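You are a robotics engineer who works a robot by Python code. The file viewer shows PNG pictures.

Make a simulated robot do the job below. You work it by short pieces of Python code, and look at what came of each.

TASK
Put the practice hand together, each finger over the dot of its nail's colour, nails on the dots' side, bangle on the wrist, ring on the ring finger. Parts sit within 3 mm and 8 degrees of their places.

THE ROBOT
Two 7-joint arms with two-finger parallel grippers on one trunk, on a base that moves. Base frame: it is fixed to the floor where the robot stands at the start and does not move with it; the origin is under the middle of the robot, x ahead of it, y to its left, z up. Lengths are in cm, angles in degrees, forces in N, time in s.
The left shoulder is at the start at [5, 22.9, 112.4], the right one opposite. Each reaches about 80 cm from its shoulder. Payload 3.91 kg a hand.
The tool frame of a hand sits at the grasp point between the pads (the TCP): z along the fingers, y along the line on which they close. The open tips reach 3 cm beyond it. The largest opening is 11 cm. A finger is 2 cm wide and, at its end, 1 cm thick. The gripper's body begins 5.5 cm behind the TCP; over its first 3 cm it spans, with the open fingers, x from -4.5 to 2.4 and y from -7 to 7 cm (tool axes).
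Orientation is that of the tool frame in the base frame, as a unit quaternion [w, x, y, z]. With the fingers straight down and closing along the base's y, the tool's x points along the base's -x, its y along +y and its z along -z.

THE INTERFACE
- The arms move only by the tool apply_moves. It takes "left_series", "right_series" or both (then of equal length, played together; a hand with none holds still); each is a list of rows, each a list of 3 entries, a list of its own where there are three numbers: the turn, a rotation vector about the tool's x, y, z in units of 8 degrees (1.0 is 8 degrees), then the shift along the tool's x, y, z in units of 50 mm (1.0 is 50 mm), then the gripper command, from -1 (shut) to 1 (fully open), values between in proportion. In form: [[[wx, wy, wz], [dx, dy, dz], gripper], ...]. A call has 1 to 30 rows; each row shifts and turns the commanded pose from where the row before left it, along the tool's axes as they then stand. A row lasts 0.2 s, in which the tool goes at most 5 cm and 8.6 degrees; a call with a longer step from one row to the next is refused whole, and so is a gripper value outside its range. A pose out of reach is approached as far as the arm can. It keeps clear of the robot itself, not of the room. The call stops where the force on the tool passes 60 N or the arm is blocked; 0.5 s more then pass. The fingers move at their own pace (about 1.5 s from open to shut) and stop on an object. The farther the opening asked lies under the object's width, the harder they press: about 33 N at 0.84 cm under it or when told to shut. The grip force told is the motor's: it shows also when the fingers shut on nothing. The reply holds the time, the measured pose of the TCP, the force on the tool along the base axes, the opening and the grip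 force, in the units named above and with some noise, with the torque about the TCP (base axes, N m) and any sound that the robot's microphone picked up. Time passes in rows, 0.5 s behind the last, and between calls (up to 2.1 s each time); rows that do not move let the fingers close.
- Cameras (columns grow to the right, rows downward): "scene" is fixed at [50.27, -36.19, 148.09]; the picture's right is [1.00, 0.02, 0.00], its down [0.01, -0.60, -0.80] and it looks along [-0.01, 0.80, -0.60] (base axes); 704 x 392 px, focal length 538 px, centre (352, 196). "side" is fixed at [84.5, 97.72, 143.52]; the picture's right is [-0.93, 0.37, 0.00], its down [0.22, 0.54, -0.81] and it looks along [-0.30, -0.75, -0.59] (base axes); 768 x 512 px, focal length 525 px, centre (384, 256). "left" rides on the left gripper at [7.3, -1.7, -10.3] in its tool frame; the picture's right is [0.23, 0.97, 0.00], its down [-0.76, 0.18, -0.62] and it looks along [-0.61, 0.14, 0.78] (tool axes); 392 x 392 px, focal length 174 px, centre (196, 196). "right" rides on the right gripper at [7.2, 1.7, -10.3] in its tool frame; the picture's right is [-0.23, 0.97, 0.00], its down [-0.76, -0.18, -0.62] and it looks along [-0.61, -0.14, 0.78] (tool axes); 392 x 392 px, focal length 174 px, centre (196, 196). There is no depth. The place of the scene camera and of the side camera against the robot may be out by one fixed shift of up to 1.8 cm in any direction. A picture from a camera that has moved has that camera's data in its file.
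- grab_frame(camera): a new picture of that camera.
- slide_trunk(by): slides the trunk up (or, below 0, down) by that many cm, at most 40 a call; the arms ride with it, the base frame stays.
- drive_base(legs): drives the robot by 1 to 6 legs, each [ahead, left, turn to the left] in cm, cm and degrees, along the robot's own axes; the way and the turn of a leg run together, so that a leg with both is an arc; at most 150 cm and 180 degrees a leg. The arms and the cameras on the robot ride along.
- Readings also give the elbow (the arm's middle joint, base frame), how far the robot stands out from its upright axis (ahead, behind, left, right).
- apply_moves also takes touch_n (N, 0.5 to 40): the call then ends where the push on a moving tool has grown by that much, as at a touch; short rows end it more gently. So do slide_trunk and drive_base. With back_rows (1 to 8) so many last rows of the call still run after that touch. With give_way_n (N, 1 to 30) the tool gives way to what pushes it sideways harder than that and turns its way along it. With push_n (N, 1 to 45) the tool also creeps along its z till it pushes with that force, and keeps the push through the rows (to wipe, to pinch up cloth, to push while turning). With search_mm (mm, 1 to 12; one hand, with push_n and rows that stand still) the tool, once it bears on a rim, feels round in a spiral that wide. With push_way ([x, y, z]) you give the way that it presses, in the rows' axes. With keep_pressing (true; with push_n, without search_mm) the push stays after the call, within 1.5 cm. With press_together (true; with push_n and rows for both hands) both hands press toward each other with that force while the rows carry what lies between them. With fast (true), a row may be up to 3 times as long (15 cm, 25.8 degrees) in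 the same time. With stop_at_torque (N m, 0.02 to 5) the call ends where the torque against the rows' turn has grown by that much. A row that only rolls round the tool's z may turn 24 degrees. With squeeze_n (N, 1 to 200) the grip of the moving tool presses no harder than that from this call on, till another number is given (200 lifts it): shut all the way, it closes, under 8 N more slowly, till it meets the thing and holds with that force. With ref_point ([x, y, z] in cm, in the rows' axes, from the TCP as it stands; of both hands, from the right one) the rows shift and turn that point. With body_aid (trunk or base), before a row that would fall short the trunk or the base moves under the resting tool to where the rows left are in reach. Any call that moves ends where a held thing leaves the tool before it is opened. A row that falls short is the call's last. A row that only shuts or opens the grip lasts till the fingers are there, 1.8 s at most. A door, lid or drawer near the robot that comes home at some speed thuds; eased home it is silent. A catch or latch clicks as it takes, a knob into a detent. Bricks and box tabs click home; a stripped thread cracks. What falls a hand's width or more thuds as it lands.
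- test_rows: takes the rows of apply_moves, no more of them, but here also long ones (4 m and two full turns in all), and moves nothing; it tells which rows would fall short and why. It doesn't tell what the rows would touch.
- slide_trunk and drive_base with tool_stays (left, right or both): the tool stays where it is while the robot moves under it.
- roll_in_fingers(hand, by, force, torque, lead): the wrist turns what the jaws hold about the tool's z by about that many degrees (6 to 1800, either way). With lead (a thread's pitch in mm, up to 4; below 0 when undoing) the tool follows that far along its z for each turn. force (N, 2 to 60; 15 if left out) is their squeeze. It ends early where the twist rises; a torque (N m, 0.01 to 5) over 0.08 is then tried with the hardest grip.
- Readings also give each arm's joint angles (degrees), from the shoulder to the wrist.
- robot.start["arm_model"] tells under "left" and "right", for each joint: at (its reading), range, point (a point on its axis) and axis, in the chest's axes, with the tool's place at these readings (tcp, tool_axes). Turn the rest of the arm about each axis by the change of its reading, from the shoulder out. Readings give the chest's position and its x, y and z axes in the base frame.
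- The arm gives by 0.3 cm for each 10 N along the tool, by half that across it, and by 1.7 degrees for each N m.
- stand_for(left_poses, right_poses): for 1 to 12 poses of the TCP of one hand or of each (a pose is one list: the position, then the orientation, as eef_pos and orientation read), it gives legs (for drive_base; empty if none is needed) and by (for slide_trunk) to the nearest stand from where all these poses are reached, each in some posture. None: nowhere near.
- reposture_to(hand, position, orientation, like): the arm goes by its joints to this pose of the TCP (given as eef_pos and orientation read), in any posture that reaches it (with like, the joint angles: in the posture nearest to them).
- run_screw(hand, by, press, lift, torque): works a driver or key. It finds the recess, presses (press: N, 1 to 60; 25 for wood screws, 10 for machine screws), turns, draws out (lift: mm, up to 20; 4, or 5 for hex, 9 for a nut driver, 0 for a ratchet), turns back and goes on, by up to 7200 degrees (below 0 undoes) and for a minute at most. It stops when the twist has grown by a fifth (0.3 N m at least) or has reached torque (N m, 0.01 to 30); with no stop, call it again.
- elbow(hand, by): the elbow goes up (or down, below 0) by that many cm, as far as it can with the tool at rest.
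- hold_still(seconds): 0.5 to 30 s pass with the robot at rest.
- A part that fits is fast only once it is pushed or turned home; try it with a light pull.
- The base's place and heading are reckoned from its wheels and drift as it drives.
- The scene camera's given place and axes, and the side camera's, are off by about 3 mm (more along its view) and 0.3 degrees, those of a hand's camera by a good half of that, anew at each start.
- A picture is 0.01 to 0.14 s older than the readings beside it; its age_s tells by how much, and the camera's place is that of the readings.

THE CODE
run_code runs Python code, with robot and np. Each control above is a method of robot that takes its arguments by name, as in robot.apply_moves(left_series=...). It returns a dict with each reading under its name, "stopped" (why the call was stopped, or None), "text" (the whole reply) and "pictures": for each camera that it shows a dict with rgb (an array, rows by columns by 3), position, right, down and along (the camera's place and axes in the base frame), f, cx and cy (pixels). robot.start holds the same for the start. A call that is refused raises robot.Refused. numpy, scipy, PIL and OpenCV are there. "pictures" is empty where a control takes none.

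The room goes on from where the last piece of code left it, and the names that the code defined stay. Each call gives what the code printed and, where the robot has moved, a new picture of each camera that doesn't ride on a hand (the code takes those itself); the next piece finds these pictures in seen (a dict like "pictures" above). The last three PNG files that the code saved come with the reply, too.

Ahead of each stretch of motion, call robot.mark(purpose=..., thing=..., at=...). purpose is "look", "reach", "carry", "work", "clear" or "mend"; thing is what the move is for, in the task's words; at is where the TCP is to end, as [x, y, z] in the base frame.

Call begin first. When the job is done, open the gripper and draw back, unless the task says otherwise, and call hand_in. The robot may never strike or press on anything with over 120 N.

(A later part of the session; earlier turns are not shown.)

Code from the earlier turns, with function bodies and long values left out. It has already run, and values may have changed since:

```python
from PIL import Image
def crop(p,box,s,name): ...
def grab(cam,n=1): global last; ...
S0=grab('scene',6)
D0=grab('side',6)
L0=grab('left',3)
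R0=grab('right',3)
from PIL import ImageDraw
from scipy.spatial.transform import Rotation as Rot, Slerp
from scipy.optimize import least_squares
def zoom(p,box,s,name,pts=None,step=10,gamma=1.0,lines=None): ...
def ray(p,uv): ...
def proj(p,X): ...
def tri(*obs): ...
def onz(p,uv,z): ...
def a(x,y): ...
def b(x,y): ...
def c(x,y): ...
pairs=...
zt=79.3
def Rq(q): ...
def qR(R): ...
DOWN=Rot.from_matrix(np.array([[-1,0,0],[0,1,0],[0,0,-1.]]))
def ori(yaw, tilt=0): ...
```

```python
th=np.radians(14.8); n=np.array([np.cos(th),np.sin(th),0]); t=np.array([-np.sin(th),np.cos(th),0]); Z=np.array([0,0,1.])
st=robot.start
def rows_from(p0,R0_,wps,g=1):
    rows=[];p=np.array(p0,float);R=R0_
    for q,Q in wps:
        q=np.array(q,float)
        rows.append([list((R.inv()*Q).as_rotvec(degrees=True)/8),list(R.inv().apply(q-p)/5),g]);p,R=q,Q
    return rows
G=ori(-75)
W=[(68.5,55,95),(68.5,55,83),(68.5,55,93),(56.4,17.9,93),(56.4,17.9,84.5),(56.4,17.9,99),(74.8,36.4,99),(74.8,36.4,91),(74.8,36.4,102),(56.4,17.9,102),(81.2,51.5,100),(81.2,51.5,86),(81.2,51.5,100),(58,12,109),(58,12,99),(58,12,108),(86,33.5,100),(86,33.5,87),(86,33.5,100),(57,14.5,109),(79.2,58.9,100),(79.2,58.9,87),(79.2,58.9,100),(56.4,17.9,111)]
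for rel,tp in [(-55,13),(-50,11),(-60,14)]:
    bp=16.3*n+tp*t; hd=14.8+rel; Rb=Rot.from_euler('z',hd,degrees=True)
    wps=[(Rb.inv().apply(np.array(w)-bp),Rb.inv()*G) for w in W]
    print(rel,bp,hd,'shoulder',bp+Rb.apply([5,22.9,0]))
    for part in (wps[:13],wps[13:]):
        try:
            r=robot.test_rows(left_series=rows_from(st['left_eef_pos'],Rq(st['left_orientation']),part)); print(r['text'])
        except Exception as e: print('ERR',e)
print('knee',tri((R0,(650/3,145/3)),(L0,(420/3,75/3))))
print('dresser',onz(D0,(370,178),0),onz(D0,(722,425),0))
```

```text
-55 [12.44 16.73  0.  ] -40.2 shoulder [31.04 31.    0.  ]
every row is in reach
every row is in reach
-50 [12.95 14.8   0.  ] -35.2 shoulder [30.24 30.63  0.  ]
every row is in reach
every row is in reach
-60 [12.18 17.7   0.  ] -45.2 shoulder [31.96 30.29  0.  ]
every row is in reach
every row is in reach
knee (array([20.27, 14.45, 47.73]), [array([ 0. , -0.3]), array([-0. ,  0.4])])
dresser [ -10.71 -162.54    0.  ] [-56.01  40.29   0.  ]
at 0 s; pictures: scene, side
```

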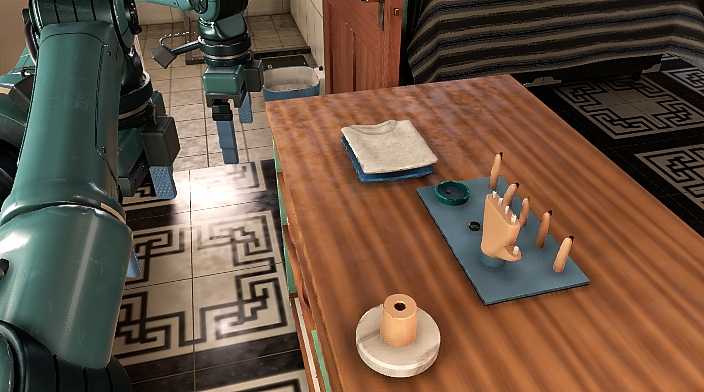

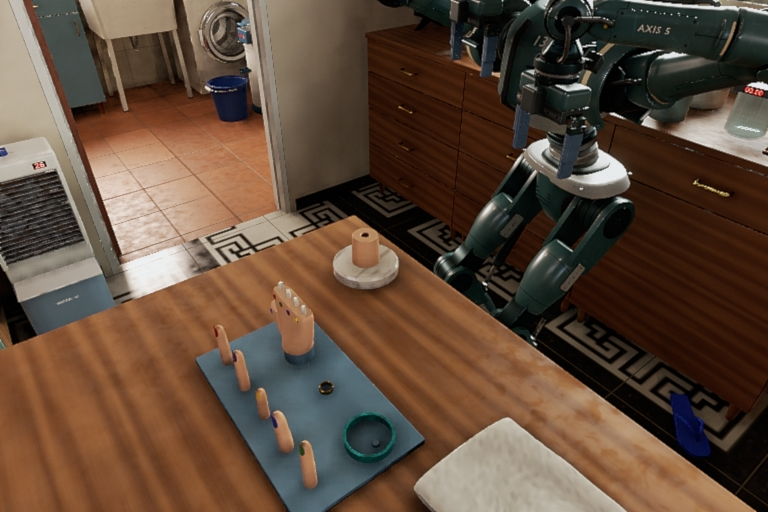

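```python
goal=np.array([12.3,16.7,0]); hd=-40.0
d=Rot.from_euler('z',-hd/2,degrees=True).apply(goal-np.array([0.16,-0.16,0]))/np.sinc(np.radians(hd/2)/np.pi)
end=goal+Rot.from_euler('z',hd,degrees=True).apply(st['left_eef_pos'])
robot.mark(purpose='reach',thing='bangle',at=[float(x) for x in end])
cur=robot.drive_base(legs=[[float(d[0]),float(d[1]),hd]])
print(cur['text'])
L1=grab('left',4);S1=grab('scene',4);D1=grab('side',4);R1=grab('right',3)
crop(L1,(0,0,392,392),3,'a.png');crop(R1,(0,0,392,392),2,'b.png')
```

```text
time: 2.7
left_eef_pos: [58.29, 22.38, 109.75]
left_orientation: [0.001, 0.352, 0.936, 0.0]
left_force: [-0.2, 0.4, -0.7]
left_torque: [0.04, 0.01, -0.03]
left_grip_width: 11.01
left_grasp_force: 0.1
left_joint angles: [2.7, 114.4, 18.6, 122.3, 121.9, -93.6, 36.8]
left_elbow: [50.71, 51.12, 125.91]
right_eef_pos: [36.71, 2.28, 116.46]
right_orientation: [0.0, 0.353, 0.936, -0.001]
right_force: [-0.5, 0.0, 0.8]
right_torque: [0.02, 0.0, 0.02]
right_grip_width: 10.97
right_grasp_force: 0.0
right_joint angles: [112.7, 3.1, -67.3, 97.7, -62.9, 108.6, -76.2]
right_elbow: [22.29, -21.97, 125.26]
trunk travel left (down, up): [-34.4, 15.9]
robot x, y, heading: [12.2, 17.37, -40.9]
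stands out: [39.9, 29.5, 58.2, 29.5]
chest position: [12.2, 17.04, 112.41]
chest axes: [[0.7516, -0.6596, -0.0001], [0.6596, 0.7516, -0.0002], [0.0002, 0.0001, 1.0]]
at 3 s; pictures: scene, side, a.png, b.png
```

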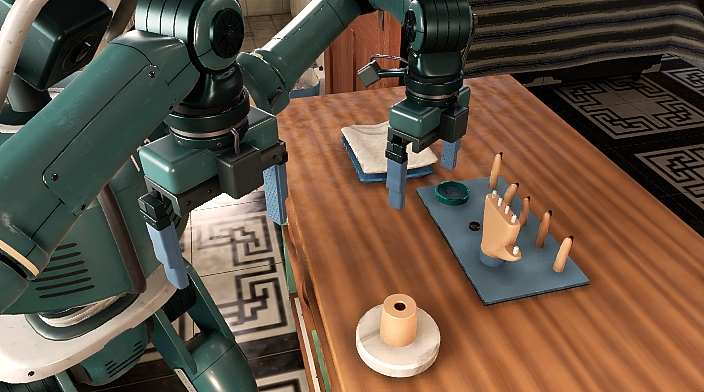

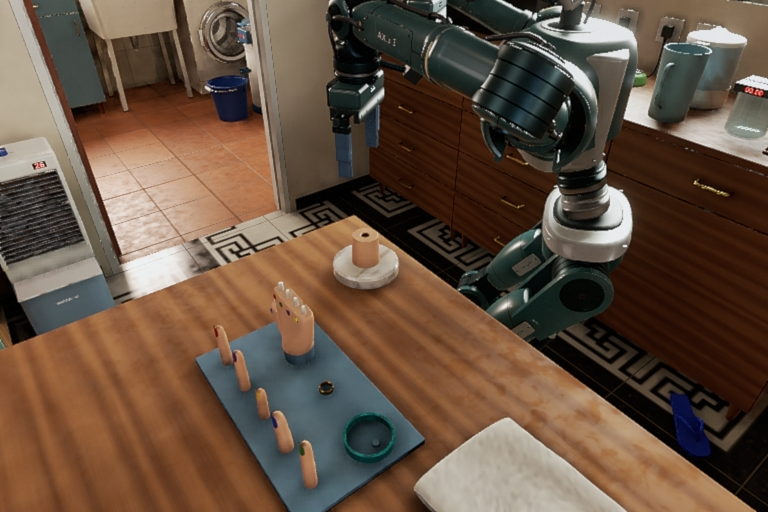

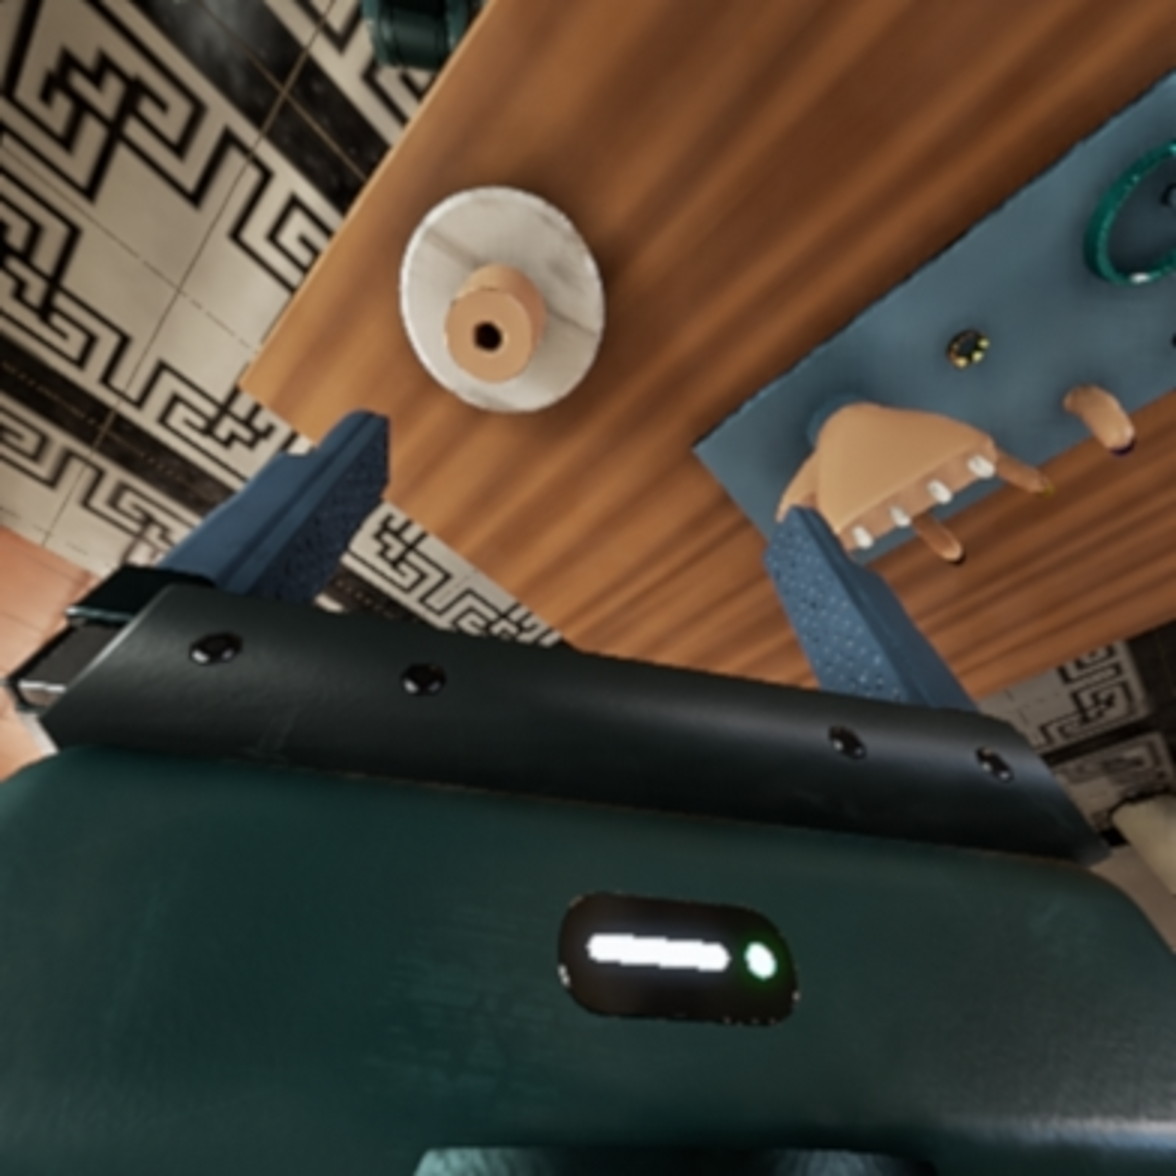

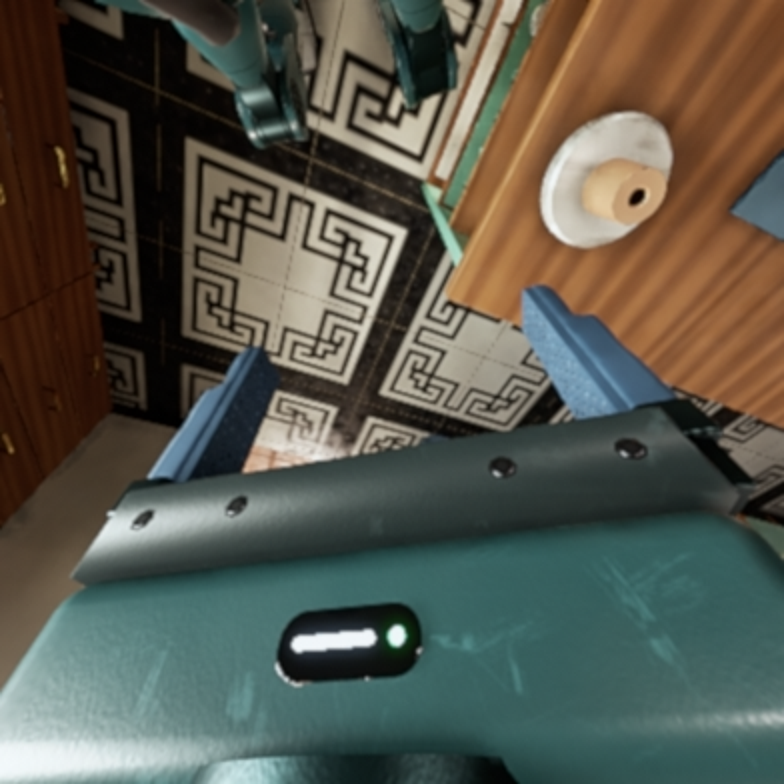

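```python
ps=[robot.grab_frame(camera='left') for i in range(8)]
print(ps[0].keys())
for r in ps: p=r['pictures']['left']; print(p['position'],np.round(p['along'],4).tolist(),np.round(p['right'],4).tolist(),p['age_s'])
print(np.abs(ps[0]['pictures']['left']['rgb'].astype(float)-ps[1]['pictures']['left']['rgb']).mean())
zoom(L1,(125,55,210,145),11,'a.png');zoom(L1,(225,85,392,205),7,'b.png');zoom(R1,(260,50,392,130),8,'c.png')
```

```text
dict_keys(['stopped', 'text', 'taken', 'pictures'])
[ 51.54  25.58 120.01] [0.5492, -0.294, -0.7823] [0.4724, 0.8813, 0.0005] 0.052
[ 51.54  25.58 120.01] [0.5492, -0.294, -0.7823] [0.4724, 0.8813, 0.0005] 0.052
[ 51.54  25.58 120.01] [0.5492, -0.294, -0.7823] [0.4724, 0.8813, 0.0005] 0.052
[ 51.54  25.58 120.01] [0.5492, -0.294, -0.7823] [0.4724, 0.8813, 0.0005] 0.052
[ 51.54  25.58 120.01] [0.5492, -0.294, -0.7823] [0.4724, 0.8813, 0.0005] 0.052
[ 51.54  25.58 120.01] [0.5492, -0.294, -0.7823] [0.4724, 0.8813, 0.0005] 0.052
[ 51.54  25.58 120.01] [0.5492, -0.294, -0.7823] [0.4724, 0.8813, 0.0005] 0.052
[ 51.54  25.58 120.01] [0.5492, -0.294, -0.7823] [0.4724, 0.8813, 0.0005] 0.052
8.275974420380397
at 3 s; pictures: a.png, b.png, c.png
```

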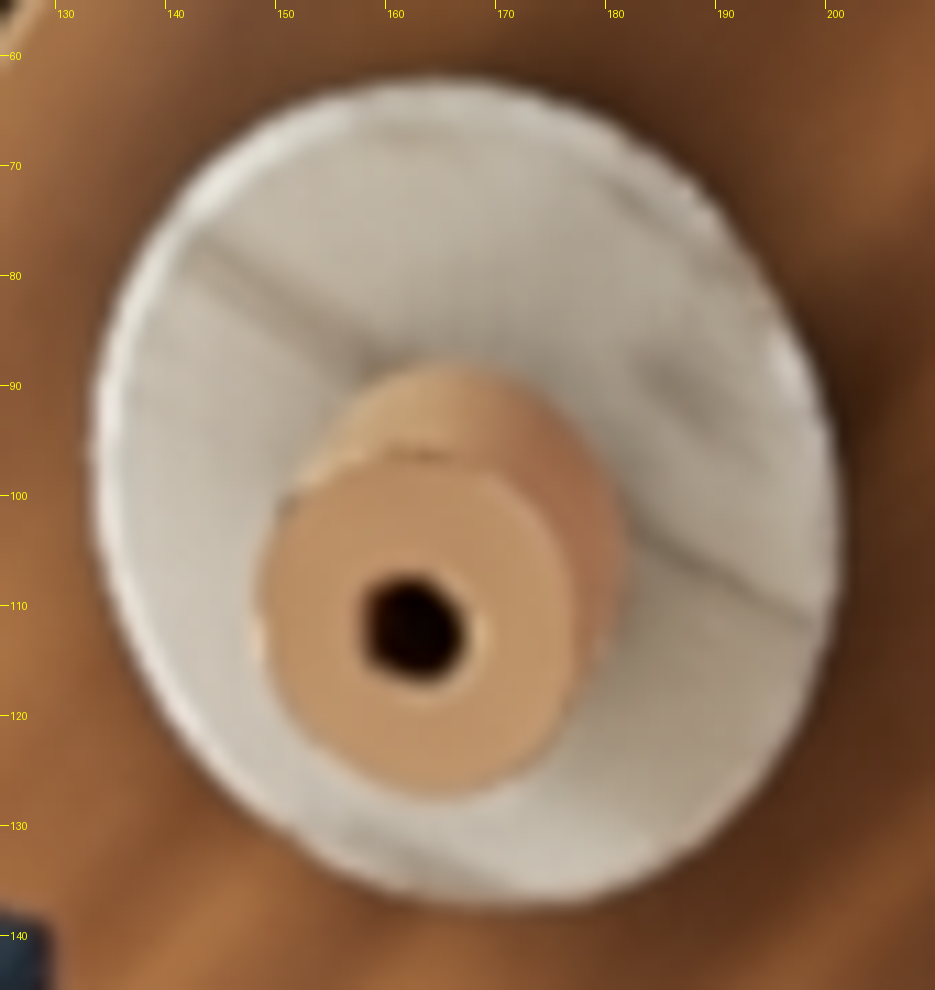

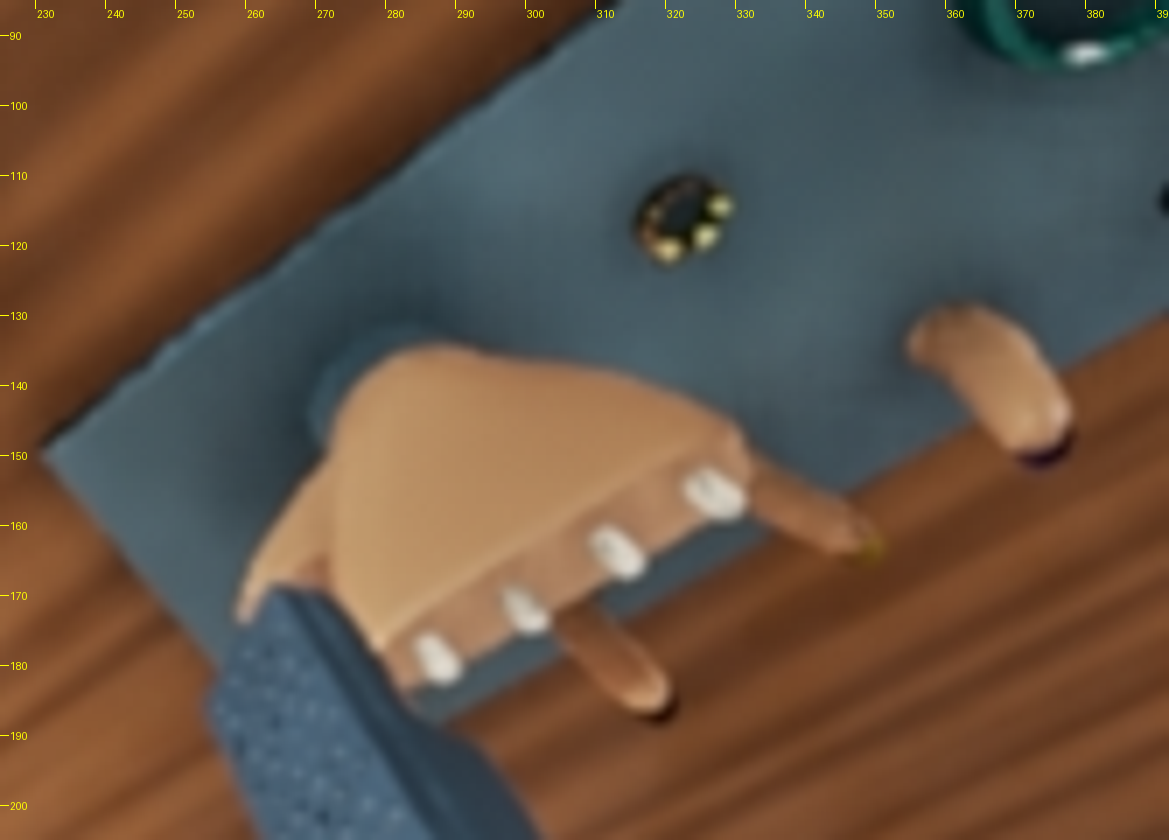

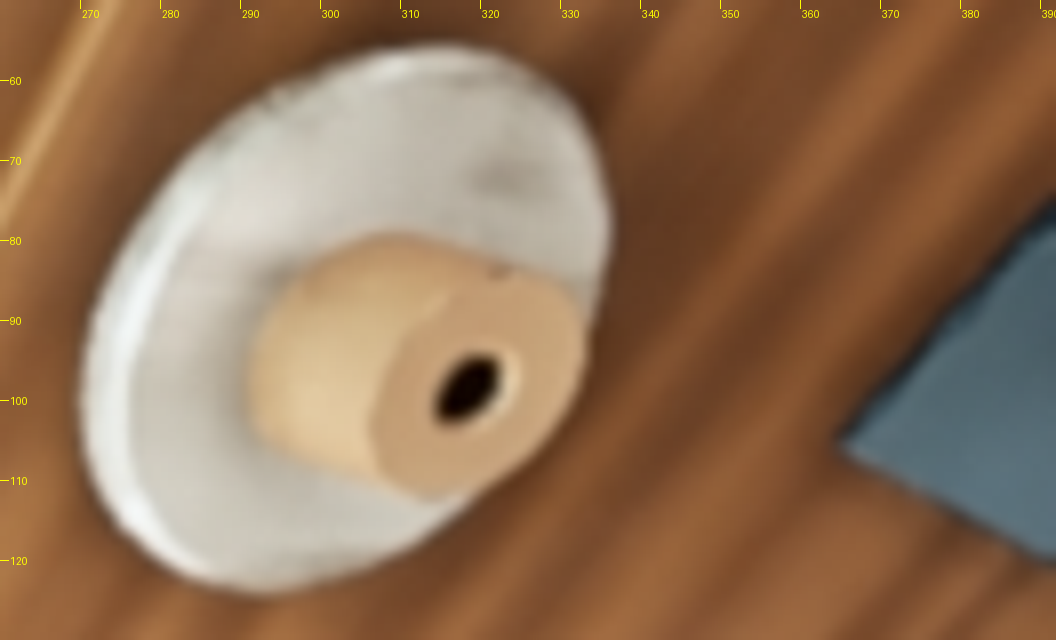

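```python
def pose(r,h='left'): return np.array(r[h+'_eef_pos'],float),Rq(r[h+'_orientation'])
def tips(r,h='left',w=None):
    p,R=pose(r,h); w=r[h+'_grip_width'] if w is None else w
    return np.array([p+R.apply([x,s*(w/2+dy),3]) for s in (1,-1) for x,dy in ((1,0),(1,1),(-1,1),(-1,0))])
r1=cur
T=tips(r1)
zoom(S1,(375,125,470,220),10,'a.png',pts=proj(S1,T));zoom(D1,(320,105,400,190),11,'b.png',pts=proj(D1,T));zoom(L1,(80,120,310,230),5,'c.png',pts=proj(L1,T))
print(proj(S1,T),proj(D1,T),proj(L1,T))
print(tri((L1,(125+416/11,55+628/11)),(R1,(260+475/8,50+388/8))))
print(tri((L1,(225+40/7,85+453/7)),(R1,(260+838/8,50+446/8))))
print(onz(S0,(400+424/5,130+864/5),79.9))
```

```text
[[437.89 163.18]
 [441.98 160.3 ]
 [453.93 165.54]
 [449.87 168.51]
 [388.15 198.21]
 [383.16 201.73]
 [395.53 208.24]
 [400.49 204.61]] [[354.9  168.47]
 [352.47 171.23]
 [340.51 169.25]
 [343.04 166.54]
 [378.97 141.24]
 [380.94 139.02]
 [370.11 137.45]
 [368.07 139.65]] [[264.12 170.71]
 [274.55 172.94]
 [264.06 190.68]
 [254.32 188.76]
 [135.16 143.08]
 [121.99 140.25]
 [122.75 162.88]
 [134.84 165.26]]
(array([55.36, 17.2 , 88.6 ]), [array([-0.3,  1.3]), array([ 0.1, -1.2])])
(array([71.05, 24.69, 79.99]), [array([-0.1,  0.4]), array([ 0.1, -0.4])])
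[71.41 25.8  79.9 ]
at 3 s; pictures: a.png, b.png, c.png
```

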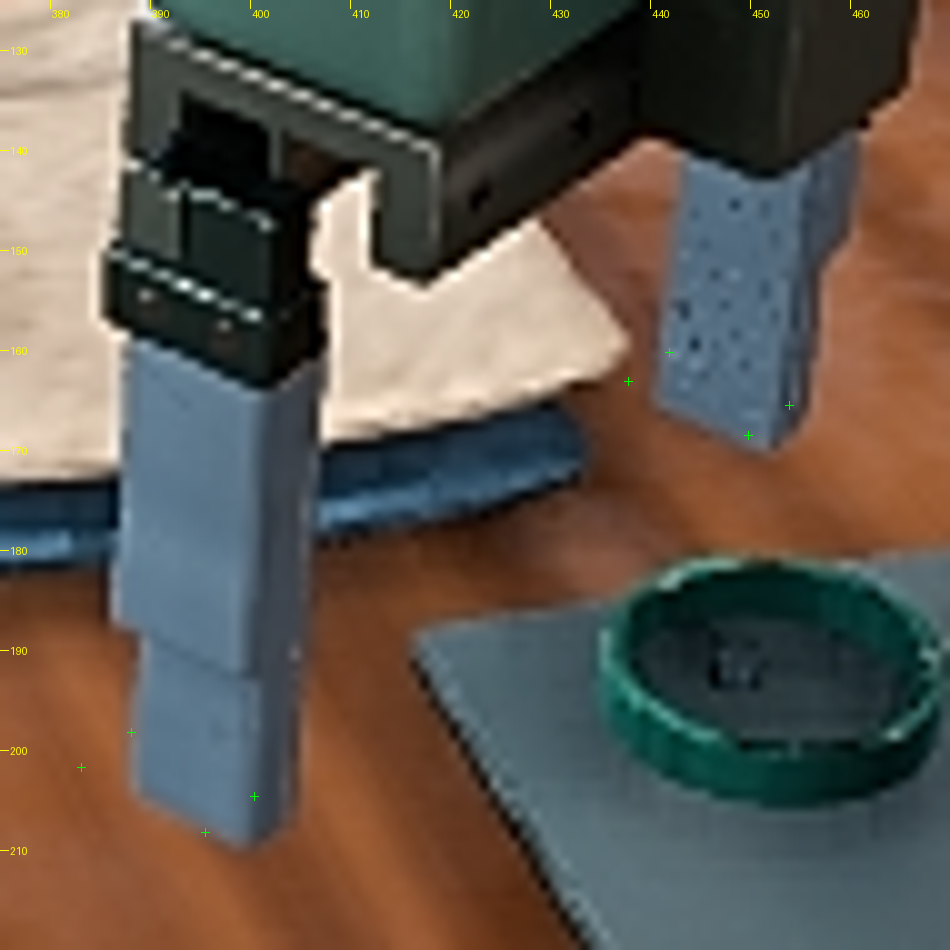

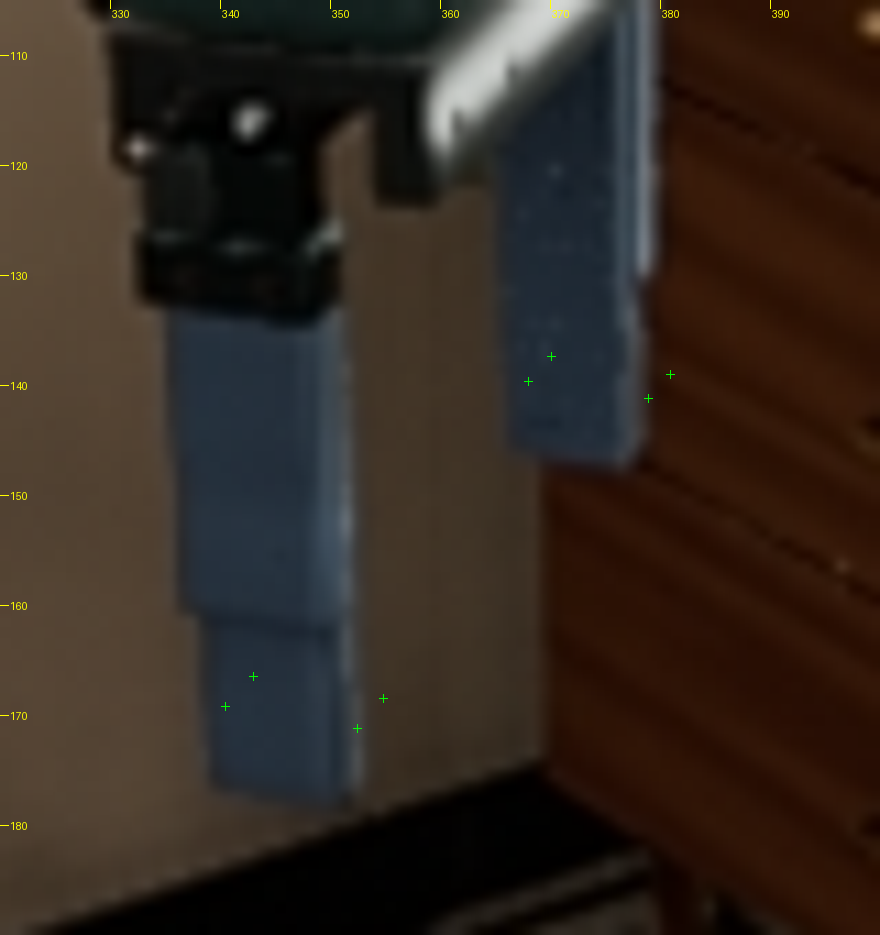

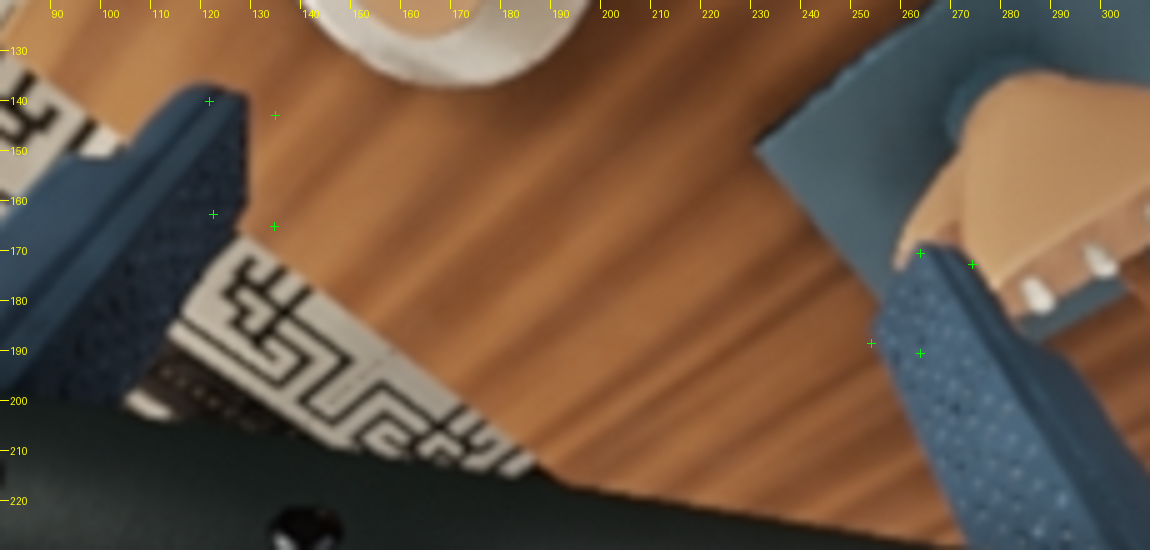

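```python
# nominal mount from the start (tool exactly down)
def cam_R(p): return np.stack([p['right'],p['down'],p['along']],1)
def orth(M): U,_,V=np.linalg.svd(M); return U@V
MOUNT={'left':(np.array([7.3,-1.7,-10.3]),orth(np.array(st['arm_model']['left']['tool_axes'])@cam_R(L0))),
       'right':(np.array([7.2,1.7,-10.3]),orth(np.array(st['arm_model']['right']['tool_axes'])@cam_R(R0)))}
def toolpose_cam(p,h='left'):
    Rm=orth(cam_R(p))@MOUNT[h][1].T
    return np.array(p['position'])-Rm@MOUNT[h][0],Rot.from_matrix(Rm)
VIEWS={}; OBS=[]; PIC={'S':S0,'D':D0}
def addview(name,p,r=None,h='left'):
    q,Q=toolpose_cam(p,h)
    if r is not None:
        q2,Q2=pose(r,h); q=(q+q2)/2; Q=Rot.concatenate([Q,Q2]).mean()
    VIEWS[name]=(h,q,Q); PIC[name]=p
addview('L1',L1,r1); addview('R1',R1,r1,'right')
def ob(view,lm,uv,s=0.5): OBS.append((view,lm,np.array(uv,float),s))
for k,(u,v) in pairs.items():
    if k=='hole': continue
    s=0.8 if k.startswith('nail') else 0.4
    ob('S',k,u,s);ob('D',k,v,s)
ob('S','hole',(400.1,306.1),0.3);ob('D','hole',(325+481/12,215+238/12),0.3);ob('L1','hole',(125+416/11,55+628/11),0.4);ob('R1','hole',(260+475/8,50+388/8),0.6)
ob('S','trayC',(400+424/5,130+864/5),0.6);ob('L1','trayC',(225+40/7,85+453/7),0.7);ob('R1','trayC',(260+846/8,50+448/8),0.8)
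def z7(x,y): return (225+x/7,85+y/7)
for k,uv in {'peg_red':(445,668),'peg_green':(533,617),'peg_purple':(628,563),'peg_yellow':(729,501),'ring':(684,218)}.items(): ob('L1',k,z7(*uv),0.5)
for k,uv in {'nail_purple':(665,713),'nail_yellow':(878,551),'nail_blue':(1053,460)}.items(): ob('L1',k,z7(*uv),1.2)
# tool points: (view whose tool pose applies, xyz)
def tp(v,x,y,z=3): return (v,(x,y,z))
for cam,lm,uv in [('L1',tp('L1',1,-5.5),(129.7,139.0)),('L1',tp('L1',-1,-5.5),(129.6,161.3)),('L1',tp('L1',1,5.5),(263.3,168.0)),('L1',tp('L1',-1,5.5),(254.2,185.7)),
   ('S',tp('L1',1,5.5),(440.3,165.3)),('S',tp('L1',-1,5.5),(452.3,170.4)),('S',tp('L1',1,-6.5),(388.0,204.3)),('S',tp('L1',-1,-6.5),(399.7,210.3)),('S',tp('L1',-1,-5.5),(404.4,207.0)),
   ('D',tp('L1',-1,6.5),(339.0,176.7)),('D',tp('L1',1,6.5),(351,178.6)),('D',tp('L1',-1,-5.5),(366.2,146.3)),('D',tp('L1',1,-5.5),(377.2,148.0))]:
    ob(cam,lm,uv,0.7)
EXTRA=[]
def solveBA(verbose=True):
    global CAM,LM,TOOL,MNT
    lms=sorted({o[1] for o in OBS if isinstance(o[1],str)})
    init={}
    for k in lms:
        init[k]=LM[k] if ('LM' in globals() and k in LM) else tri(*[(PIC[o[0]],o[2]) for o in OBS if o[1]==k])[0]
    vs=list(VIEWS)
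    sig=[1.2,1.2,1.2,0.5]+[.3,.3,.3,.3,.3,.3,.004]*2+[.17,.17,.25,.17,.17,.17,.004,.003]*2+[.07,.07,.07,.06,.06,.06]*len(vs)
    sig=np.array(sig);ns=len(sig)
    def build(x):
        cams={};tools={};mnt={}
        c0=np.array([12,17,100.]);Ry=Rot.from_euler('z',x[3],degrees=True).as_matrix()
        for i,k in enumerate('SD'):
            e=x[4+7*i:11+7*i];p=PIC[k]
            M=Ry@Rot.from_rotvec(e[3:6],degrees=True).as_matrix()@cam_R(p)
            cams[k]=dict(position=c0+Ry@(p['position']-c0)+x[:3]+e[:3],right=M[:,0],down=M[:,1],along=M[:,2],f=p['f']*(1+e[6]),cx=p['cx'],cy=p['cy'],rgb=p['rgb'])
        for i,h in enumerate(['left','right']):
            e=x[18+8*i:26+8*i]
            mnt[h]=(MOUNT[h][0]+MOUNT[h][1]@e[:3],MOUNT[h][1]@Rot.from_rotvec(e[3:6],degrees=True).as_matrix(),173.9*(1+e[6]),e[7])
        for i,v in enumerate(vs):
            e=x[34+6*i:40+6*i];h,q,Q=VIEWS[v]
            q=q+e[:3];Qm=Rot.from_rotvec(e[3:],degrees=True).as_matrix()@Q.as_matrix();tools[v]=(q,Qm)
            M=Qm@mnt[h][1]
            cams[v]=dict(position=q+Qm@mnt[h][0],right=M[:,0],down=M[:,1],along=M[:,2],f=mnt[h][2],k1=mnt[h][3],cx=196.,cy=196.,rgb=PIC[v]['rgb'])
        return cams,tools,mnt,{k:x[ns+3*i:ns+3*i+3] for i,k in enumerate(lms)}
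    def res(x):
        cams,tools,mnt,L=build(x);out=[]
        for v,k,uv,s in OBS:
            X=L[k] if isinstance(k,str) else tools[k[0]][0]+tools[k[0]][1]@np.array(k[1])
            out.append((proj(cams[v],X)-uv)/s)
        out.append(x[:ns]/sig)
        for f in EXTRA: out.append(np.atleast_1d(f(L)))
        return np.concatenate(out)
    x0=np.concatenate([np.zeros(ns)]+[init[k] for k in lms])
    s=least_squares(res,x0,loss='soft_l1',f_scale=2,max_nfev=15)
    CAM,TOOL,MNT,LM=build(s.x)
    if verbose:
        cov=np.sqrt(np.diag(np.linalg.inv(s.jac.T@s.jac)))
        print('cost',s.cost,'common',s.x[:4],'S',s.x[4:11],'D',s.x[11:18]);print('Lmount',np.round(s.x[18:26],3).tolist(),'R',s.x[26:34])
        for i,v in enumerate(vs): print(v,s.x[34+6*i:40+6*i])
        for i,k in enumerate(lms): print(k,LM[k],cov[ns+3*i:ns+3*i+3])
        for i,o in enumerate(OBS):
            e=s.fun[2*i:2*i+2]
            if np.linalg.norm(e)>2: print('  out',o[0],o[1],e*o[3])
def proj(p,X):
    d=np.asarray(X,float)-p['position'];z=d@p['along'];x=(d@p['right'])/z;y=(d@p['down'])/z
    k=1+p.get('k1',0)*(x*x+y*y)
    return np.stack([p['cx']+p['f']*x*k,p['cy']+p['f']*y*k],-1)
def ray(p,uv):
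    x=(uv[0]-p['cx'])/p['f'];y=(uv[1]-p['cy'])/p['f'];k=1+p.get('k1',0)*(x*x+y*y)
    d=p['along']+p['right']*x/k+p['down']*y/k
    return np.array(p['position']),d/np.linalg.norm(d)
EXTRA.append(lambda L:[(L['trayA'][2]-L['trayB'][2])/.03,(L['trayA'][2]-L['trayC'][2])/.03]+[(L['peg_red'][2]-L['peg_'+k][2])/.02 for k in('green','purple','yellow')])
solveBA()
def circ(c,r,N=40): A=np.linspace(0,2*np.pi,N+1); return np.array(c)+r*np.stack([np.cos(A),np.sin(A),0*A],1)
bg=tri((CAM['S'],(410+510/12,165+305/12)),(CAM['D'],c(775,358)));print('bangle top',bg)
print('OD',(933-617)/6/525*((bg[0]-CAM['D']['position'])@CAM['D']['along']),'ID',(910-641)/6/525*((bg[0]-CAM['D']['position'])@CAM['D']['along']))
```

```text
cost 16.977008529358955 common [-0.82 -0.28  0.66 -0.86] S [-0.03  0.11  0.12  0.04  0.03 -0.17 -0.  ] D [-0.02 -0.12 -0.08 -0.03  0.08  0.01  0.  ]
Lmount [-0.12, 0.19, 0.486, -0.133, 0.027, -0.023, -0.0, -0.001] R [ 0.01  0.02 -0.02  0.    0.04  0.   -0.   -0.  ]
L1 [ 0.    0.   -0.01  0.   -0.01  0.01]
R1 [ 0. -0.  0.  0. -0.  0.]
hole [55.71 17.14 88.39] [0.09 0.1  0.14]
nail_blue [81.6  50.16 87.22] [0.17 0.19 0.19]
nail_green [79.6  57.66 89.76] [0.18 0.21 0.21]
nail_purple [84.3  38.89 89.18] [0.17 0.18 0.18]
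nail_red [86.06 32.27 88.91] [0.17 0.19 0.18]
nail_yellow [82.61 45.65 87.33] [0.17 0.18 0.19]
peg_green [74.58 34.17 93.67] [0.12 0.12 0.11]
peg_purple [74.02 36.39 93.67] [0.12 0.12 0.11]
peg_red [75.17 31.92 93.66] [0.12 0.12 0.11]
peg_yellow [73.42 38.58 93.66] [0.12 0.12 0.11]
ring [72.57 44.01 81.34] [0.14 0.14 0.18]
trayA [90.16 29.78 80.79] [0.18 0.16 0.18]
trayB [62.49 57.38 80.79] [0.17 0.17 0.18]
trayC [70.85 24.59 80.79] [0.14 0.14 0.18]
bangle top (array([69.74, 54.72, 82.14]), [array([-0.2, -0. ]), array([-0.3,  0.1])])
OD 7.224927711743442 ID 6.150334033098057
at 3 s; pictures: none, as the robot has not moved
```

```python
def gw(w): return float(np.clip(w/11*2-1,-1,1))
def plan(p0,R0_,pts,R1_=None,vmax=4.0,g=None,g0=None,rad=3.0,nmin=2,rot_end=0.9):
    # flowing path through pts (corners rounded), eased at both ends
    P_=[np.array(p0,float)]+[np.array(q,float) for q in pts]; path=[P_[0]]
    for i in range(1,len(P_)-1):
        a_,b_,c_=P_[i-1],P_[i],P_[i+1];la,lc=np.linalg.norm(a_-b_),np.linalg.norm(c_-b_)
        ri=rad[i-1] if np.ndim(rad) else rad
        A=b_+(a_-b_)/la*min(ri,la/2);C=b_+(c_-b_)/lc*min(ri,lc/2)
        path+= [(1-s)**2*A+2*s*(1-s)*b_+s*s*C for s in np.linspace(0,1,9)]
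    path.append(P_[-1]);path=np.array(path);S=np.r_[0,np.cumsum(np.linalg.norm(np.diff(path,axis=0),axis=1))]
    R1_=R0_ if R1_ is None else R1_;ang=(R0_.inv()*R1_).magnitude()*180/np.pi
    for N in range(nmin,31):
        w=np.minimum(1,np.minimum(np.arange(1,N+1),np.arange(N,0,-1))/2.5);w/=w.sum()
        if w.max()*S[-1]<=vmax and w.max()*ang/rot_end<=8.0: break
    u=np.cumsum(w);sl=Slerp([0,1],Rot.concatenate([R0_,R1_]))
    wps=[(np.array([np.interp(x*S[-1],S,path[:,k]) for k in range(3)]),sl(min(1,x/rot_end))) for x in u]
    rows=rows_from(p0,R0_,wps,g)
    return [[[float(x) for x in r[0]],[float(x) for x in r[1]],float(r[2])] for r in rows]
LOG=[]
def show(r):
    p,R=pose(r);M=R.as_matrix()
    print('t',r['time'],'pos',p,'yaw %.2f'%np.degrees(np.arctan2(-M[1,0],-M[0,0])),'lean',np.degrees(M[:2,2]),'F',r['left_force'],'T',r['left_torque'],'w',r['left_grip_width'],'gf',r['left_grasp_force'],'stopped',r['stopped'])
    print('   J',r['left_joint angles'],'chest',r['chest position'])
    for ln in r['text'].split('\n'):
        if not ln.startswith(('time','left_eef','left_orientation','left_force:','left_torque','left_grip_w','left_grasp_f','left_joint','left_elbow','right_','trunk travel','robot x','stands out','chest')): print('   >>',ln)
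def run(rows,**kw):
    global cur
    cur=robot.apply_moves(left_series=rows,**kw);LOG.append((rows,kw,cur));show(cur);return cur
def mark(pu,th,at): robot.mark(purpose=pu,thing=th,at=[float(x) for x in at])
def go(pts,R=None,g=None,vmax=4.0,rad=3.0,nmin=2,**kw):
    global CP,CR,CG
    CG=CG if g is None else g
    rows=plan(CP,CR,pts,R,vmax,CG,rad=rad,nmin=nmin)
    r=run(rows,**kw);CP=np.array(pts[-1],float);CR=CR if R is None else R
    print('   meas-cmd',pose(r)[0]-CP)
    if r['stopped']: CP=pose(r)[0]
    return r
CP=VIEWS['L1'][1].copy();CR=VIEWS['L1'][2];CG=1.0
G=ori(-75.3)
bgc=np.array([69.74,54.72,0])
mark('reach','bangle',bgc+Z*84.1)
r2=go([bgc+Z*102-t*6,bgc+Z*96],G,gw(9.6),rad=5)
L2=grab('left',4);addview('L2',L2,r2);print(toolpose_cam(L2)[0])
S2=grab('scene',3);D2=grab('side',3)
crop(L2,(0,0,392,260),4,'a.png')
```

```text
t 5.6 pos [69.91 54.9  96.16] yaw -75.37 lean [-0.02  0.16] F [0.5, 0.1, 0.2] T [-0.03, 0.0, -0.01] w 9.59 gf 0.1 stopped None
   J [54.1, 121.0, -71.5, 90.9, 107.7, -77.0, -63.3] chest [12.21, 17.04, 112.45]
   >> left joints allow a turn about the tool's z of: [110.0, -260.0]
   meas-cmd [0.17 0.18 0.16]
[69.86 54.7  96.14]
at 6 s; pictures: scene, side, a.png
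```

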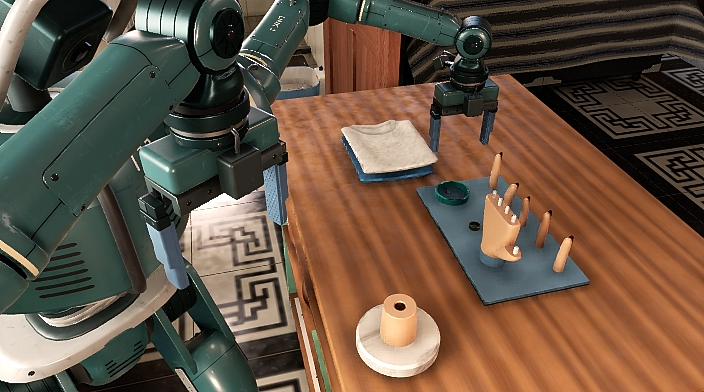

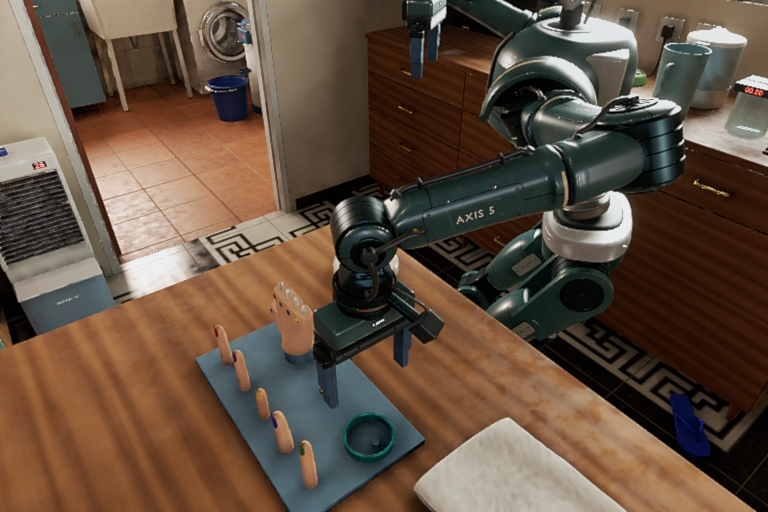

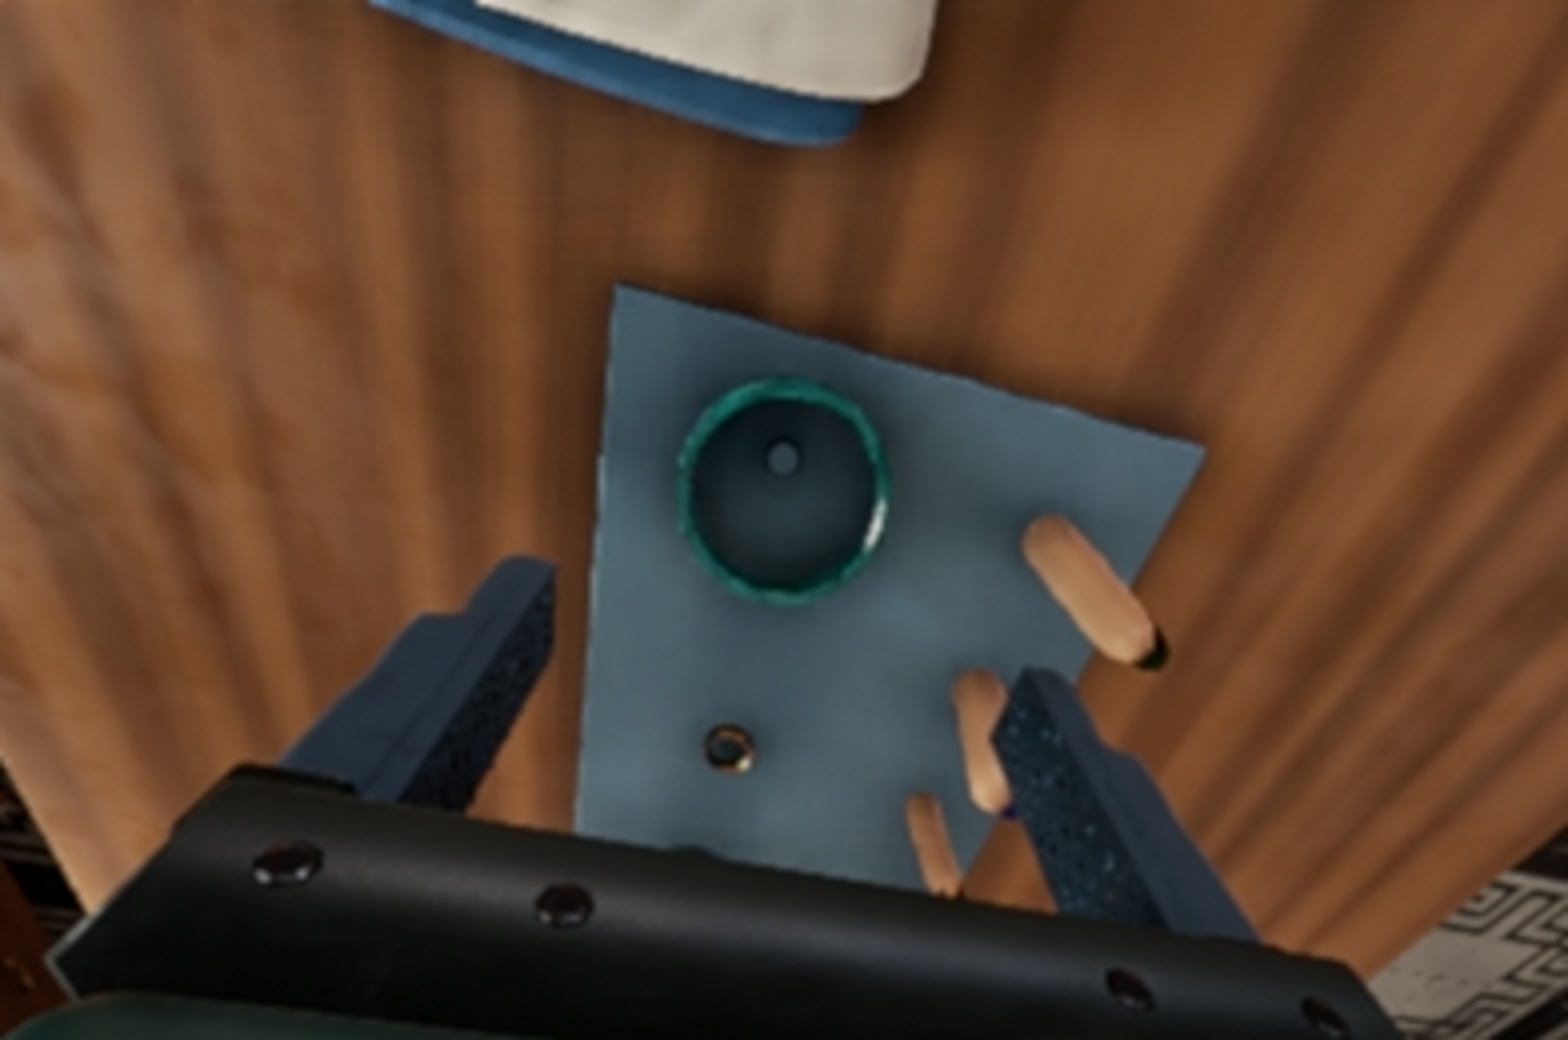

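```python
def z4(x,y): return (x/4,y/4)
ob('L2','trayB',z4(616,284),0.5);ob('L2','trayD',z4(1208,448),0.5);ob('S','trayD',a(327,281),0.6)
ob('L2','ring',z4(730,748),0.4);ob('L2','nail_green',z4(1162,667),1.0)
ob('L2','stub',z4(783,458),0.3);ob('D','stub',c(816,405),0.4);ob('S','stub',(410+466/12,165+308/12),0.6)
ob('L2','bangle',z4(784,493),1.0);ob('D','bangle',c(775,358),0.5);ob('S','bangle',(410+510/12,165+305/12),0.5)
solveBA()
def tipsv(v,w): q,M=TOOL[v];return np.array([q+M@np.array([x,s*(w/2+dy),3]) for s in (1,-1) for x,dy in ((1,0),(1,1),(-1,1),(-1,0))])
T=tipsv('L2',9.6)
zoom(S2,(420,100,500,160),12,'a.png',pts=proj(CAM['S'],T));zoom(D2,(305,330,425,420),9,'b.png',pts=proj(CAM['D'],T))
zoom(L2,(110,60,310,220),6,'c.png',pts=proj(CAM['L2'],T),lines=[proj(CAM['L2'],circ(LM['bangle'],r)) for r in (3.1,3.6)])
```

```text
cost 24.055266691094566 common [-0.48 -0.13  0.42 -0.72] S [-0.26  0.04  0.19  0.03  0.11 -0.18 -0.  ] D [-0.08 -0.13  0.1  -0.14  0.09 -0.11  0.  ]
Lmount [-0.118, 0.203, 0.437, -0.095, 0.035, -0.106, -0.001, -0.001] R [ 0.    0.01 -0.    0.    0.03 -0.   -0.   -0.  ]
L1 [ 0.04  0.01 -0.04  0.   -0.02  0.01]
R1 [ 0. -0.  0.  0. -0.  0.]
L2 [-0.07  0.05 -0.01  0.    0.01  0.01]
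bangle [69.72 54.87 81.98] [0.1  0.11 0.17]
hole [55.74 17.13 88.32] [0.08 0.09 0.12]
nail_blue [81.66 50.3  87.1 ] [0.13 0.14 0.17]
nail_green [79.65 57.74 89.64] [0.12 0.12 0.16]
nail_purple [84.37 38.99 89.08] [0.13 0.15 0.16]
nail_red [86.14 32.35 88.83] [0.14 0.17 0.16]
nail_yellow [82.68 45.77 87.22] [0.13 0.14 0.16]
peg_green [74.64 34.24 93.58] [0.09 0.1  0.1 ]
peg_purple [74.07 36.47 93.58] [0.09 0.1  0.09]
peg_red [75.23 31.99 93.58] [0.09 0.1  0.09]
peg_yellow [73.47 38.67 93.57] [0.09 0.1  0.1 ]
ring [72.61 44.11 81.22] [0.09 0.1  0.14]
stub [69.16 55.76 81.2 ] [0.09 0.09 0.18]
trayA [90.24 29.85 80.68] [0.13 0.13 0.14]
trayB [62.52 57.55 80.68] [0.1  0.09 0.14]
trayC [70.89 24.61 80.68] [0.12 0.13 0.14]
trayD [81.9  62.67 80.56] [0.16 0.11 0.23]
  out L1 ('L1', (-1, 5.5, 3)) [-1.31  0.6 ]
at 6 s; pictures: a.png, b.png, c.png
```

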